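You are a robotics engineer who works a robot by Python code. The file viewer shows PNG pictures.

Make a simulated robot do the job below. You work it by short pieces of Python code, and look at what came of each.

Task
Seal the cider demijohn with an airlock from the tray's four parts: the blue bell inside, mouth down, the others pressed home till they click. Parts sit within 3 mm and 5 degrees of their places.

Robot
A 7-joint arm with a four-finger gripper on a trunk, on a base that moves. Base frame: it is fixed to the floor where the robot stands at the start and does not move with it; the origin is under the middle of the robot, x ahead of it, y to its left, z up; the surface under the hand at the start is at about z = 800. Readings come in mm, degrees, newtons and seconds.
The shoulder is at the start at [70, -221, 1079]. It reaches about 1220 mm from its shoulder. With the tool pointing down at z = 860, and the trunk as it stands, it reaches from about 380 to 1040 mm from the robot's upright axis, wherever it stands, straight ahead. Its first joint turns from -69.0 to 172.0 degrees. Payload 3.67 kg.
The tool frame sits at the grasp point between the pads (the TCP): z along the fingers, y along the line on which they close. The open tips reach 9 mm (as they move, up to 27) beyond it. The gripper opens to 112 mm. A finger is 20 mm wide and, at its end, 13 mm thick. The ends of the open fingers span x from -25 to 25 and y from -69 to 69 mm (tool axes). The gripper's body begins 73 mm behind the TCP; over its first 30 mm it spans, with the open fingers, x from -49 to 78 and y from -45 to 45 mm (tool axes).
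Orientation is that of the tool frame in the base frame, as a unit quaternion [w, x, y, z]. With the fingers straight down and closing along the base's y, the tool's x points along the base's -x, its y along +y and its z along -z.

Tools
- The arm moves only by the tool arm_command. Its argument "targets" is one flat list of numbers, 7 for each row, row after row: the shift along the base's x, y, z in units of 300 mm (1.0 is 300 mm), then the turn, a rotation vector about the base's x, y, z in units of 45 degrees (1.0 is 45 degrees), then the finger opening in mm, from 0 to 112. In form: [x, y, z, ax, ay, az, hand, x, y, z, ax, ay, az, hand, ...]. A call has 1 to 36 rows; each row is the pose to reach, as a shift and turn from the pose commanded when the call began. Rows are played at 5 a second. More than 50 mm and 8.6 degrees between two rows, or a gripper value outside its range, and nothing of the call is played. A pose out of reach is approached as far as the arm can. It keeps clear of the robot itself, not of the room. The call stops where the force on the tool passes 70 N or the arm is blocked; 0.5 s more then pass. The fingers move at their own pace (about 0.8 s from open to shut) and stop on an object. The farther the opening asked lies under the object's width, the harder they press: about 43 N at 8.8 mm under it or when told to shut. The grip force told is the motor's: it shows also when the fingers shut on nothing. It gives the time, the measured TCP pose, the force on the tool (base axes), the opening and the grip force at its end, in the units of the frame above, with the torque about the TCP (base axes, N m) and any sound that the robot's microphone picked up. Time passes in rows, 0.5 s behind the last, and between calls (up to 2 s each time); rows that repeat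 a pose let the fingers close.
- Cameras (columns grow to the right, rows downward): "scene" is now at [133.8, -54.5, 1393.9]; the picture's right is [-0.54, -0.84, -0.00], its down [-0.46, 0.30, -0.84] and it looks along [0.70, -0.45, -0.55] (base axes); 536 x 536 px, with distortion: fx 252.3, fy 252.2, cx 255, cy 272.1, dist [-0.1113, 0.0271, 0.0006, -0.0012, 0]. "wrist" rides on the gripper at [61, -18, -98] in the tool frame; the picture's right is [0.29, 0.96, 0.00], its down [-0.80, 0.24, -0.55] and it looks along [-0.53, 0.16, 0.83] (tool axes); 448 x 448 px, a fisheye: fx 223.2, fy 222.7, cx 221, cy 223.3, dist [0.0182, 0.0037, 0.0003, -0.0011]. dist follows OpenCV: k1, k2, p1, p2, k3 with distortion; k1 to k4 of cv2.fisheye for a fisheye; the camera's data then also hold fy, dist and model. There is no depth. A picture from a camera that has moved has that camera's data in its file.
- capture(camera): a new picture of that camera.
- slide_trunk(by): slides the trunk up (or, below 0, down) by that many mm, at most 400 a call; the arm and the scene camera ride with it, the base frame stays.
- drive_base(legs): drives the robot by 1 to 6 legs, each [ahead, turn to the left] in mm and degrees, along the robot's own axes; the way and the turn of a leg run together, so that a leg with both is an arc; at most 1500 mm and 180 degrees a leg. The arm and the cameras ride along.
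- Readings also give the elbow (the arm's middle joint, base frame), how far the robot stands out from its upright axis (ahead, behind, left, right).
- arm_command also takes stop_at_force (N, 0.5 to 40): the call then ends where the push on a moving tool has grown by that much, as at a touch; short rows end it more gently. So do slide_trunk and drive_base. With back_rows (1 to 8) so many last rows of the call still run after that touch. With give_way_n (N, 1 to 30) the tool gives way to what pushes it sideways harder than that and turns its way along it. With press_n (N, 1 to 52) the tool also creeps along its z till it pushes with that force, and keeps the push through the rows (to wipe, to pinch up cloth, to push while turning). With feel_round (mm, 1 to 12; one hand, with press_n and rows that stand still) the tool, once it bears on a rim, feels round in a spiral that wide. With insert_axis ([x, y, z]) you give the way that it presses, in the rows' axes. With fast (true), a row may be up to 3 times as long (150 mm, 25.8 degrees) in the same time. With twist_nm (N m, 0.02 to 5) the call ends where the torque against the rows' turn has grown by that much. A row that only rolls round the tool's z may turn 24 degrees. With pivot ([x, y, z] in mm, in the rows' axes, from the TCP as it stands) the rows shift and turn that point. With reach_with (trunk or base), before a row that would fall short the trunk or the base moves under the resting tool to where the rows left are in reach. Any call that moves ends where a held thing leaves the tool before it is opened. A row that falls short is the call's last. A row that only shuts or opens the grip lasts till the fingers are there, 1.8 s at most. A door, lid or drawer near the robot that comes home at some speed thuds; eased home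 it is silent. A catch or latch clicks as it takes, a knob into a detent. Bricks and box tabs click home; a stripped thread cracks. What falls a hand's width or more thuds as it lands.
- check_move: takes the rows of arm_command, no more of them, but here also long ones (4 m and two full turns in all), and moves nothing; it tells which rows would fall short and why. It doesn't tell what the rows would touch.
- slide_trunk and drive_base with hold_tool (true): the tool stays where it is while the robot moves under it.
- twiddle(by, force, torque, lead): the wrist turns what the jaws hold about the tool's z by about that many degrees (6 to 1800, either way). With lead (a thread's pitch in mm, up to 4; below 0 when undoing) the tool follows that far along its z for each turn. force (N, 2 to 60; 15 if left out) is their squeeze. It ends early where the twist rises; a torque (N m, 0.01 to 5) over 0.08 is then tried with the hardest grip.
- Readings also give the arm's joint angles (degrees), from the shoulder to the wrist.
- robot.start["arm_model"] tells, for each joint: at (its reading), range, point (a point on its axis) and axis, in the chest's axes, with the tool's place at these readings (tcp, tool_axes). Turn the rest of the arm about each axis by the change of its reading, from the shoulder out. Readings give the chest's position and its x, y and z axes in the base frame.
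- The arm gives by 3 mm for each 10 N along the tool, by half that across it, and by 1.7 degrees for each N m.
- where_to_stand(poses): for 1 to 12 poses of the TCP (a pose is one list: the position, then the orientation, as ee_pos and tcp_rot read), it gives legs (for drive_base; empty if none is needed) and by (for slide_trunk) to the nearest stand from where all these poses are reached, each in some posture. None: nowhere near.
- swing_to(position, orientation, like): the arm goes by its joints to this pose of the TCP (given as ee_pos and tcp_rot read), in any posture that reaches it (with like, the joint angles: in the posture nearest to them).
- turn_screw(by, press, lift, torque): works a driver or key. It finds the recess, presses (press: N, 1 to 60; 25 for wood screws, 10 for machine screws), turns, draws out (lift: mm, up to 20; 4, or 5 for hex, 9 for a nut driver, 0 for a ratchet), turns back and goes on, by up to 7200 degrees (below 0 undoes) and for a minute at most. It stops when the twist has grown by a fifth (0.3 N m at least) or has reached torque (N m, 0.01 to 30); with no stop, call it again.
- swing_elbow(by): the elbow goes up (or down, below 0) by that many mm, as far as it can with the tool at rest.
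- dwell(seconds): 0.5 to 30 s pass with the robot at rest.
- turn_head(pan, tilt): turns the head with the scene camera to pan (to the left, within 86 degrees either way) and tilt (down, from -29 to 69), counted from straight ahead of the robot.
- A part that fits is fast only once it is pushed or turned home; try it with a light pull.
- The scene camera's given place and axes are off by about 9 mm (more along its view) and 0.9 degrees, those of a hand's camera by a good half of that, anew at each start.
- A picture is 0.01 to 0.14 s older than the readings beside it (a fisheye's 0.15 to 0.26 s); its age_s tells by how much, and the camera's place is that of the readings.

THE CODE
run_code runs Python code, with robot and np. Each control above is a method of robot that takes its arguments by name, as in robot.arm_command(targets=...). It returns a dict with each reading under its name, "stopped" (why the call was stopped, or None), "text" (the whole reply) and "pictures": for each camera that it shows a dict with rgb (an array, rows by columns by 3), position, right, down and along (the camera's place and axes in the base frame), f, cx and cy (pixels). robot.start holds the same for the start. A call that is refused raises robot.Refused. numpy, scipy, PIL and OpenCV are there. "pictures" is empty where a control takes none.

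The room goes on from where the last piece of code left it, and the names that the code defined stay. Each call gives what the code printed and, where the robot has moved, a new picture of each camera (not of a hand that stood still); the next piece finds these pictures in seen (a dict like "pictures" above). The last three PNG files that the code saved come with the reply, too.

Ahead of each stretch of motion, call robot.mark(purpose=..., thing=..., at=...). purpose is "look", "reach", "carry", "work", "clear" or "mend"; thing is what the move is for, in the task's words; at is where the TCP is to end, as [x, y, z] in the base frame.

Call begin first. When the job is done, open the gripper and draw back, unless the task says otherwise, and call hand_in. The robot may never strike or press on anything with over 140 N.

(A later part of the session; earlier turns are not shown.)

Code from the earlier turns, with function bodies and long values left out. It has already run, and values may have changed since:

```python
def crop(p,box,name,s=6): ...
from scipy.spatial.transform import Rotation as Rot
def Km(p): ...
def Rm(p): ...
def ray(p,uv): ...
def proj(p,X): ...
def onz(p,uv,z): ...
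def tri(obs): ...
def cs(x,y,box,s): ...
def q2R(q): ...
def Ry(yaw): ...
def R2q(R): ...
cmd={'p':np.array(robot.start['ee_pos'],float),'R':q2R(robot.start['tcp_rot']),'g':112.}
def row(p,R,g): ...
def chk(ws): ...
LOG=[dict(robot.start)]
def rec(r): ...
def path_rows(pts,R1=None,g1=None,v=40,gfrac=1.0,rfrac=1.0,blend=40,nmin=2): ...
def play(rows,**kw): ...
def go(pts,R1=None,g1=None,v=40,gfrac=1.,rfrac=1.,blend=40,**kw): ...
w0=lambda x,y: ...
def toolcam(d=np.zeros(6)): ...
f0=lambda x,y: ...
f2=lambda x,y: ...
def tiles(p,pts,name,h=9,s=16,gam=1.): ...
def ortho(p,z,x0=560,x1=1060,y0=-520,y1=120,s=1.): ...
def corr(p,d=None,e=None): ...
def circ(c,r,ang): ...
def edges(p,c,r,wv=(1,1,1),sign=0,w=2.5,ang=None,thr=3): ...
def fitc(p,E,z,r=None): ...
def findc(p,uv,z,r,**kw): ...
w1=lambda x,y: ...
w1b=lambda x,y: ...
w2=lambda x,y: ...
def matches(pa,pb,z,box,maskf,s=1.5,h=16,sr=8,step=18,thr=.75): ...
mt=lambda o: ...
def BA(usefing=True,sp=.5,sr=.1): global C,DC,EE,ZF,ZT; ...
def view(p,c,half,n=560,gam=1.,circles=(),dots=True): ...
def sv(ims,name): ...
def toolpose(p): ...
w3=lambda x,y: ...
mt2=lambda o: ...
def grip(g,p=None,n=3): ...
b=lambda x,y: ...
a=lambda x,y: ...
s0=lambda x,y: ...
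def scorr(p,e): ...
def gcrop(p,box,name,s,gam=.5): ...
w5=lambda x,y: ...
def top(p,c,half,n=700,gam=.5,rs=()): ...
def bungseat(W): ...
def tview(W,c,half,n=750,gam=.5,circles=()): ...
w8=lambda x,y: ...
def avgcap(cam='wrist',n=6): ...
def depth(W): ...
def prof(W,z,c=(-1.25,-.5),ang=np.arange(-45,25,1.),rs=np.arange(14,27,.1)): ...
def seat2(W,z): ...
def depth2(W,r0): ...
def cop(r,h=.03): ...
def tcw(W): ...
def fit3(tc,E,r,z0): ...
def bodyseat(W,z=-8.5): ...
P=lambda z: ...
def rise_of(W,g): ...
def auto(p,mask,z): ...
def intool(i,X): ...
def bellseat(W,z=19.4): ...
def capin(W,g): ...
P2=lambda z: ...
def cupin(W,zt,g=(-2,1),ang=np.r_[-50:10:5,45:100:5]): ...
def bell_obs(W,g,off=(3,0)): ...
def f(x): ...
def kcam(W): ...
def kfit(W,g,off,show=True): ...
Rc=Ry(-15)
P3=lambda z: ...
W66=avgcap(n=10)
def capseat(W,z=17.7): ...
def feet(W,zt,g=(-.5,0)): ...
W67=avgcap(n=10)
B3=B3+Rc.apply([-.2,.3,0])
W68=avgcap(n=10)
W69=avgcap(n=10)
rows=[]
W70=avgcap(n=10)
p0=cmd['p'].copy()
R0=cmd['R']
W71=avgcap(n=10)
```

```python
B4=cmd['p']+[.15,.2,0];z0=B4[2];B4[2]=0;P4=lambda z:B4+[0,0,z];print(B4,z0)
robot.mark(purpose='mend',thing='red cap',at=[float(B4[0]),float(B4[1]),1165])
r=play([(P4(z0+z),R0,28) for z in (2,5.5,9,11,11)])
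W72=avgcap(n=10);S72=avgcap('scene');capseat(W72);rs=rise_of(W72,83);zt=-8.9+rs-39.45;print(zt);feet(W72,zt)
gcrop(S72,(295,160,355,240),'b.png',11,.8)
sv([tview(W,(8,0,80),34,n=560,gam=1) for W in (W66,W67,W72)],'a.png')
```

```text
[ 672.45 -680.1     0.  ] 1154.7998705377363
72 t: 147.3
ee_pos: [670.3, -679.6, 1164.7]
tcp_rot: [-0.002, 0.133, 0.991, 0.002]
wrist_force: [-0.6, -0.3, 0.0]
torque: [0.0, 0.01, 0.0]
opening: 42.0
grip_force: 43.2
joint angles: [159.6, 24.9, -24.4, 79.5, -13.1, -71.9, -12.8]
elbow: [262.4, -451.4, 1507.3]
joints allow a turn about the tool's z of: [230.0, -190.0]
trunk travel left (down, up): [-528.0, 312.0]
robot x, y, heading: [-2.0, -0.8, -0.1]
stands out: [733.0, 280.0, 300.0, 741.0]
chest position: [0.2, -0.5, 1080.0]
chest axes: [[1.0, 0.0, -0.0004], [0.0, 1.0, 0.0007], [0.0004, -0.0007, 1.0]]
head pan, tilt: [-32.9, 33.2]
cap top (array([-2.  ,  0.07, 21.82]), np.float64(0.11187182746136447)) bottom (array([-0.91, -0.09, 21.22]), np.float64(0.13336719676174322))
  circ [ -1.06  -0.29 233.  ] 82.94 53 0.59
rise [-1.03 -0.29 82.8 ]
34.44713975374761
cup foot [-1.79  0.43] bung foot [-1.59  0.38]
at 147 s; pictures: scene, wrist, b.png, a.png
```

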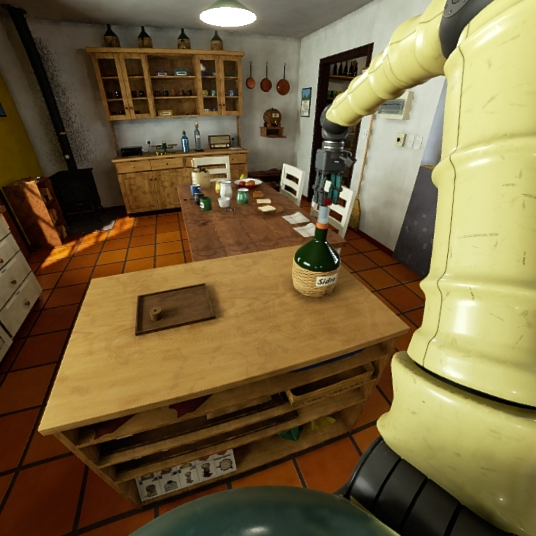

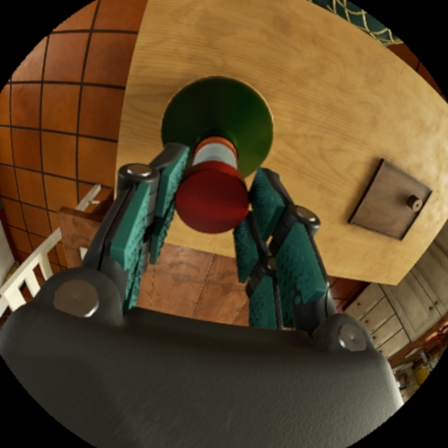

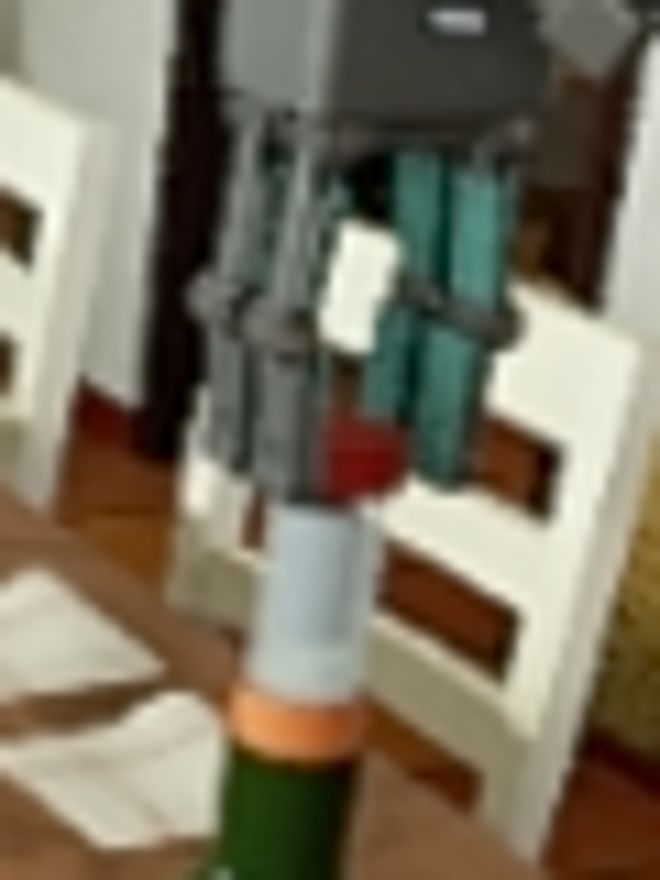

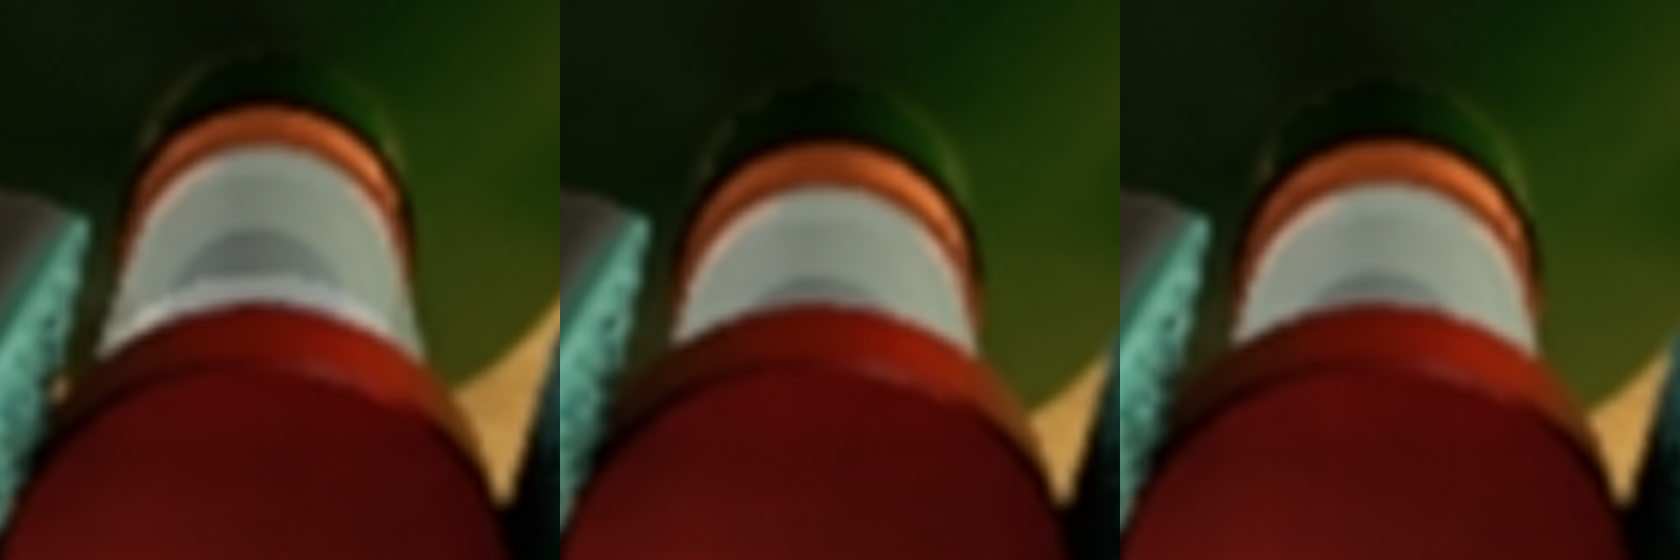

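```python
B4=B4+[.35,.2,0]
robot.mark(purpose='work',thing='red cap',at=[float(B4[0]),float(B4[1]),1151])
rows=[(P4(z),Rc,28) for z in (1164,1161.5,1159,1156.5,1154,1152)]
for u in (.25,.55,.8,1,1,1,1):
    Rt=Rot.from_rotvec(np.array([.15,.25,0])*u,degrees=True)
    rows.append((P4(1152)+np.array([.4,-.4,-9])*u+[0,0,-20]+Rt.apply([0,0,20]),Rt*Rc,28))
r=play(rows,stop_at_force=28);cop(r,.02)
W73=avgcap(n=10);capseat(W73);rs=rise_of(W73,70)
```

```text
73 t: 150.1
ee_pos: [670.3, -680.5, 1152.0]
tcp_rot: [0.0, 0.133, 0.991, -0.001]
wrist_force: [1.3, -0.7, 19.1]
mean force: [0.65, -1.32, 18.41]
torque: [-0.06, -0.05, 0.0]
opening: 42.0
grip_force: 42.8
joint angles: [159.2, 25.1, -24.5, 80.6, -13.2, -69.9, -12.7]
elbow: [266.9, -457.5, 1502.3]
joints allow a turn about the tool's z of: [230.0, -190.0]
trunk travel left (down, up): [-528.0, 312.0]
robot x, y, heading: [-2.0, -0.8, -0.1]
stands out: [732.0, 280.0, 300.0, 740.0]
chest position: [0.2, -0.6, 1080.0]
chest axes: [[1.0, 0.0, 0.0009], [0.0, 1.0, -0.0005], [-0.0009, 0.0005, 1.0]]
head pan, tilt: [-32.9, 33.2]
heard: snap
cop 2.0 -1.8 tilt [-0.02 -0.11]
cap top (array([-1.99,  0.06, 21.83]), np.float64(0.10937004146556745)) bottom (array([-0.89, -0.05, 20.28]), np.float64(0.22540945092862186))
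  circ [  0.72  -0.7  220.  ] 83.03 53 0.53
rise [ 0.81 -0.71 69.44]
at 150 s; pictures: scene, wrist
```

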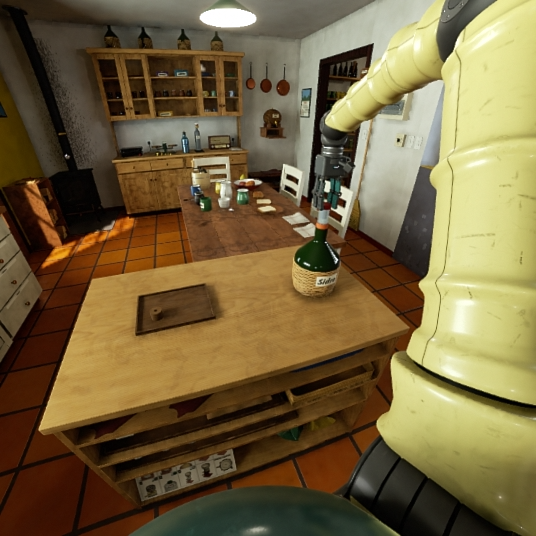

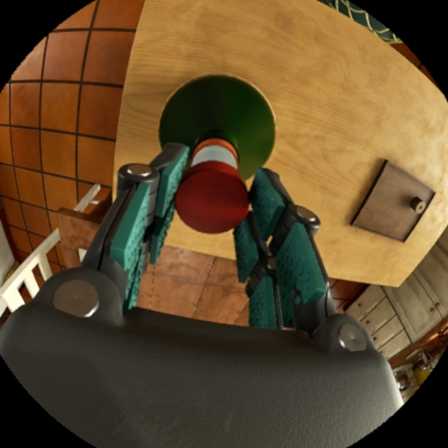

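```python
robot.mark(purpose='clear',thing='red cap',at=[float(B4[0]+12),float(B4[1]+118),1182])
rows=[]
for u in (.6,.25,.04,.04):
    Rt=Rot.from_rotvec(np.array([.15,.25,0])*u,degrees=True)
    rows.append((P4(1152)+np.array([.4,-.4,-9])*u+[0,0,-20]+Rt.apply([0,0,20]),Rt*Rc,28))
rows+=[(rows[-1][0],rows[-1][1],g) for g in (46,66)]
r=play(rows)
W74=avgcap()
assert 'pop' not in r['text'] and r['opening']>58
r=go([P4(1182),P4(1182)+[12,118,0]],Rc,70,v=30,blend=13)
W75=avgcap(n=20);S75=avgcap('scene',10)
g=Rc.inv().apply(np.array([673.7,-680.5,1130.7])-cmd['p']);print(g)
sv([tview(W75,g+[0,0,30],48,gam=.9),tview(W75,g+[0,0,30],48,gam=.9,circles=[(g+[0,0,-3.5],21.85),(g+[0,0,44.95],11.3),(g+[0,0,60.5],18.1),(g+[0,0,76.5],20.1)])],'a.png')
gcrop(S75,(285,180,355,305),'b.png',8,.8)
```

```text
74 t: 151.8
ee_pos: [669.9, -678.8, 1148.8]
tcp_rot: [-0.001, 0.133, 0.991, 0.001]
wrist_force: [-0.3, 0.2, 0.0]
mean force: [0.27, -0.2, -0.07]
torque: [-0.01, -0.03, -0.03]
opening: 65.7
grip_force: 0.2
joint angles: [159.4, 25.0, -24.5, 80.8, -13.1, -70.0, -12.7]
elbow: [264.7, -455.9, 1500.9]
joints allow a turn about the tool's z of: [230.0, -190.0]
trunk travel left (down, up): [-528.0, 312.0]
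robot x, y, heading: [-2.0, -0.8, -0.1]
stands out: [733.0, 280.0, 300.0, 741.0]
chest position: [-0.3, -0.4, 1081.0]
chest axes: [[1.0, 0.0, -0.0002], [0.0, 1.0, 0.0007], [0.0002, -0.0007, 1.0]]
head pan, tilt: [-32.9, 33.2]
75 t: 153.8
ee_pos: [682.3, -561.8, 1183.5]
tcp_rot: [0.0, 0.133, 0.991, 0.0]
wrist_force: [-0.1, -0.4, 0.5]
torque: [0.02, -0.01, 0.02]
opening: 68.4
grip_force: 0.0
joint angles: [162.0, 16.8, -20.6, 87.8, -9.1, -69.5, -6.6]
elbow: [254.8, -384.7, 1538.4]
joints allow a turn about the tool's z of: [230.0, -200.0]
trunk travel left (down, up): [-528.0, 312.0]
robot x, y, heading: [-2.0, -0.8, -0.1]
stands out: [743.0, 280.0, 300.0, 621.0]
chest position: [-0.3, -0.4, 1081.0]
chest axes: [[1.0, 0.0, -0.0002], [0.0, 1.0, 0.0007], [0.0002, -0.0007, 1.0]]
head pan, tilt: [-32.9, 33.2]
[ -19.97 -117.43   51.3 ]
at 154 s; pictures: scene, wrist, a.png, b.png
```

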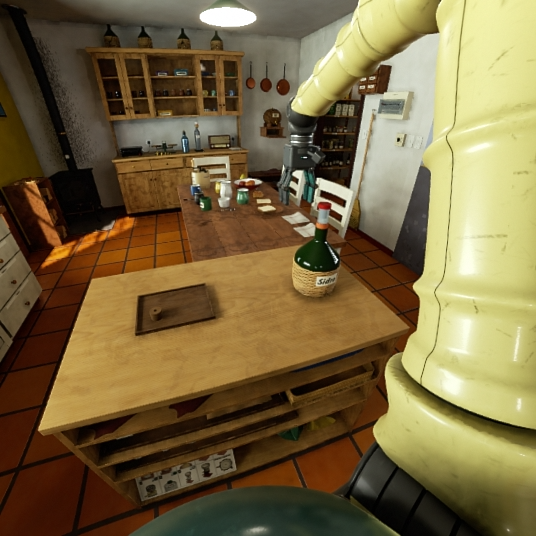

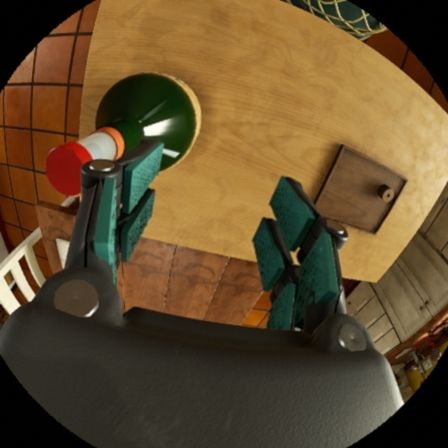

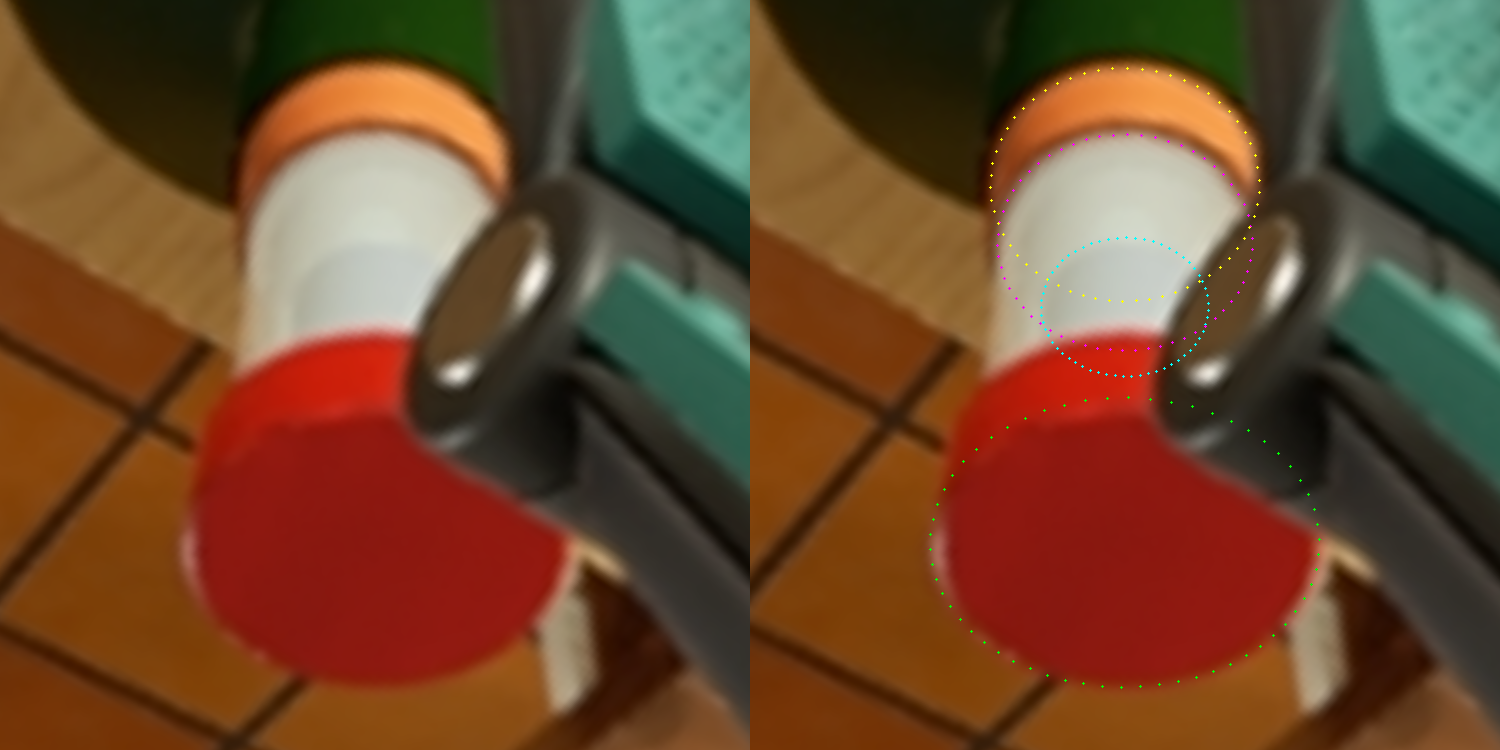

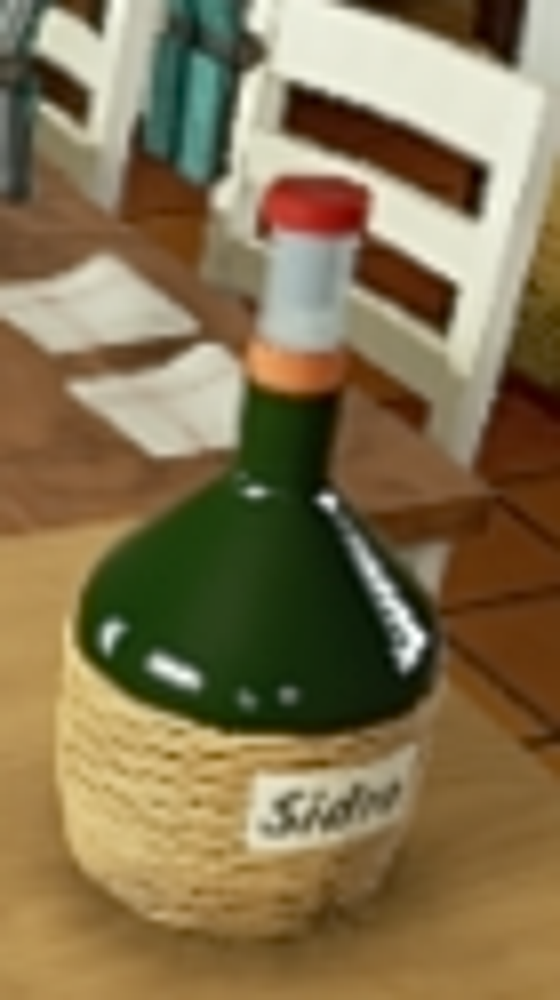

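```python
tc=tcw(W75);d=tc['position']-g;a0=np.degrees(np.arctan2(d[1],d[0]))
def cc(z,r_,wv,sg,ang,thr=3,w=3):
    E=edges(tc,g+[0,0,z],r_,wv=wv,sign=sg,w=w,ang=a0+ang,thr=thr);x,sd=fitc(tc,E,g[2]+z,r_);return x[:2]-g[:2],round(sd,2)
print('bung',cc(76.5,20.25,(1,0,0),-1,np.arange(-75,60,5)),'cup',cc(60.5,18.1,(0,0,1),-1,np.arange(-75,55,5)),'bell',cc(44.95,11.3,(1,.3,-1),1,np.arange(-75,35,5),.6),'cap',cc(-3.5,21.7,(0,1,0),1,np.arange(130,235,5)))
print([(i,l) for i,L in enumerate(LOG) for l in L['text'].split('\n') if 'heard' in l])
robot.mark(purpose='clear',thing='airlock',at=[650,-450,1200])
r=go([[650,-450,1200]],Rc,100,v=36)
```

```text
bung (array([0.2 , 0.43]), np.float64(0.09)) cup (array([-0.04,  0.23]), np.float64(0.21)) bell (array([-0.72, -0.28]), np.float64(0.18)) cap (array([-0.38,  0.24]), np.float64(0.43))
[(42, 'heard: snap'), (48, 'heard: snap'), (69, 'heard: snap'), (71, 'heard: pop'), (73, 'heard: snap')]
76 t: 156.0
ee_pos: [650.0, -449.5, 1198.0]
tcp_rot: [-0.001, 0.133, 0.991, 0.0]
wrist_force: [0.1, -0.1, -0.6]
torque: [-0.02, -0.02, 0.01]
opening: 100.4
grip_force: 0.0
joint angles: [167.9, 9.8, -16.5, 98.4, -6.2, -67.4, -0.7]
elbow: [211.8, -319.1, 1571.2]
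joints allow a turn about the tool's z of: [120.0, -180.0]
trunk travel left (down, up): [-528.0, 312.0]
robot x, y, heading: [-2.0, -0.8, -0.1]
stands out: [708.0, 280.0, 300.0, 525.0]
chest position: [-0.2, -0.2, 1080.7]
chest axes: [[1.0, 0.0, -0.0003], [0.0, 1.0, 0.0006], [0.0003, -0.0006, 1.0]]
head pan, tilt: [-32.9, 33.2]
at 156 s; pictures: scene, wrist
```

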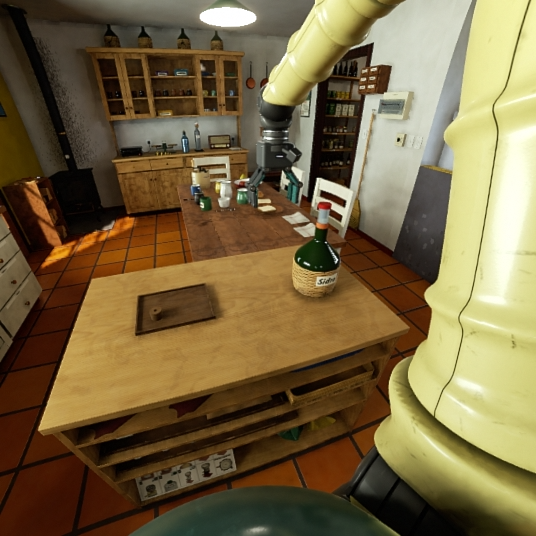

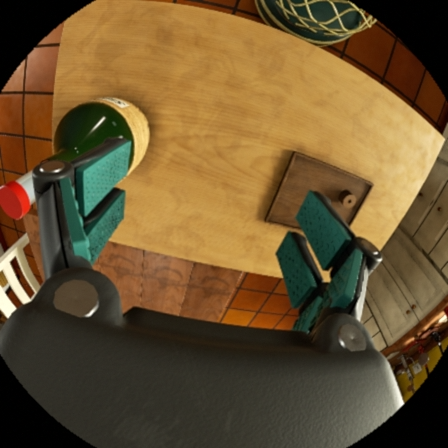

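Request:
hand_in()

```text
Handed in.
```

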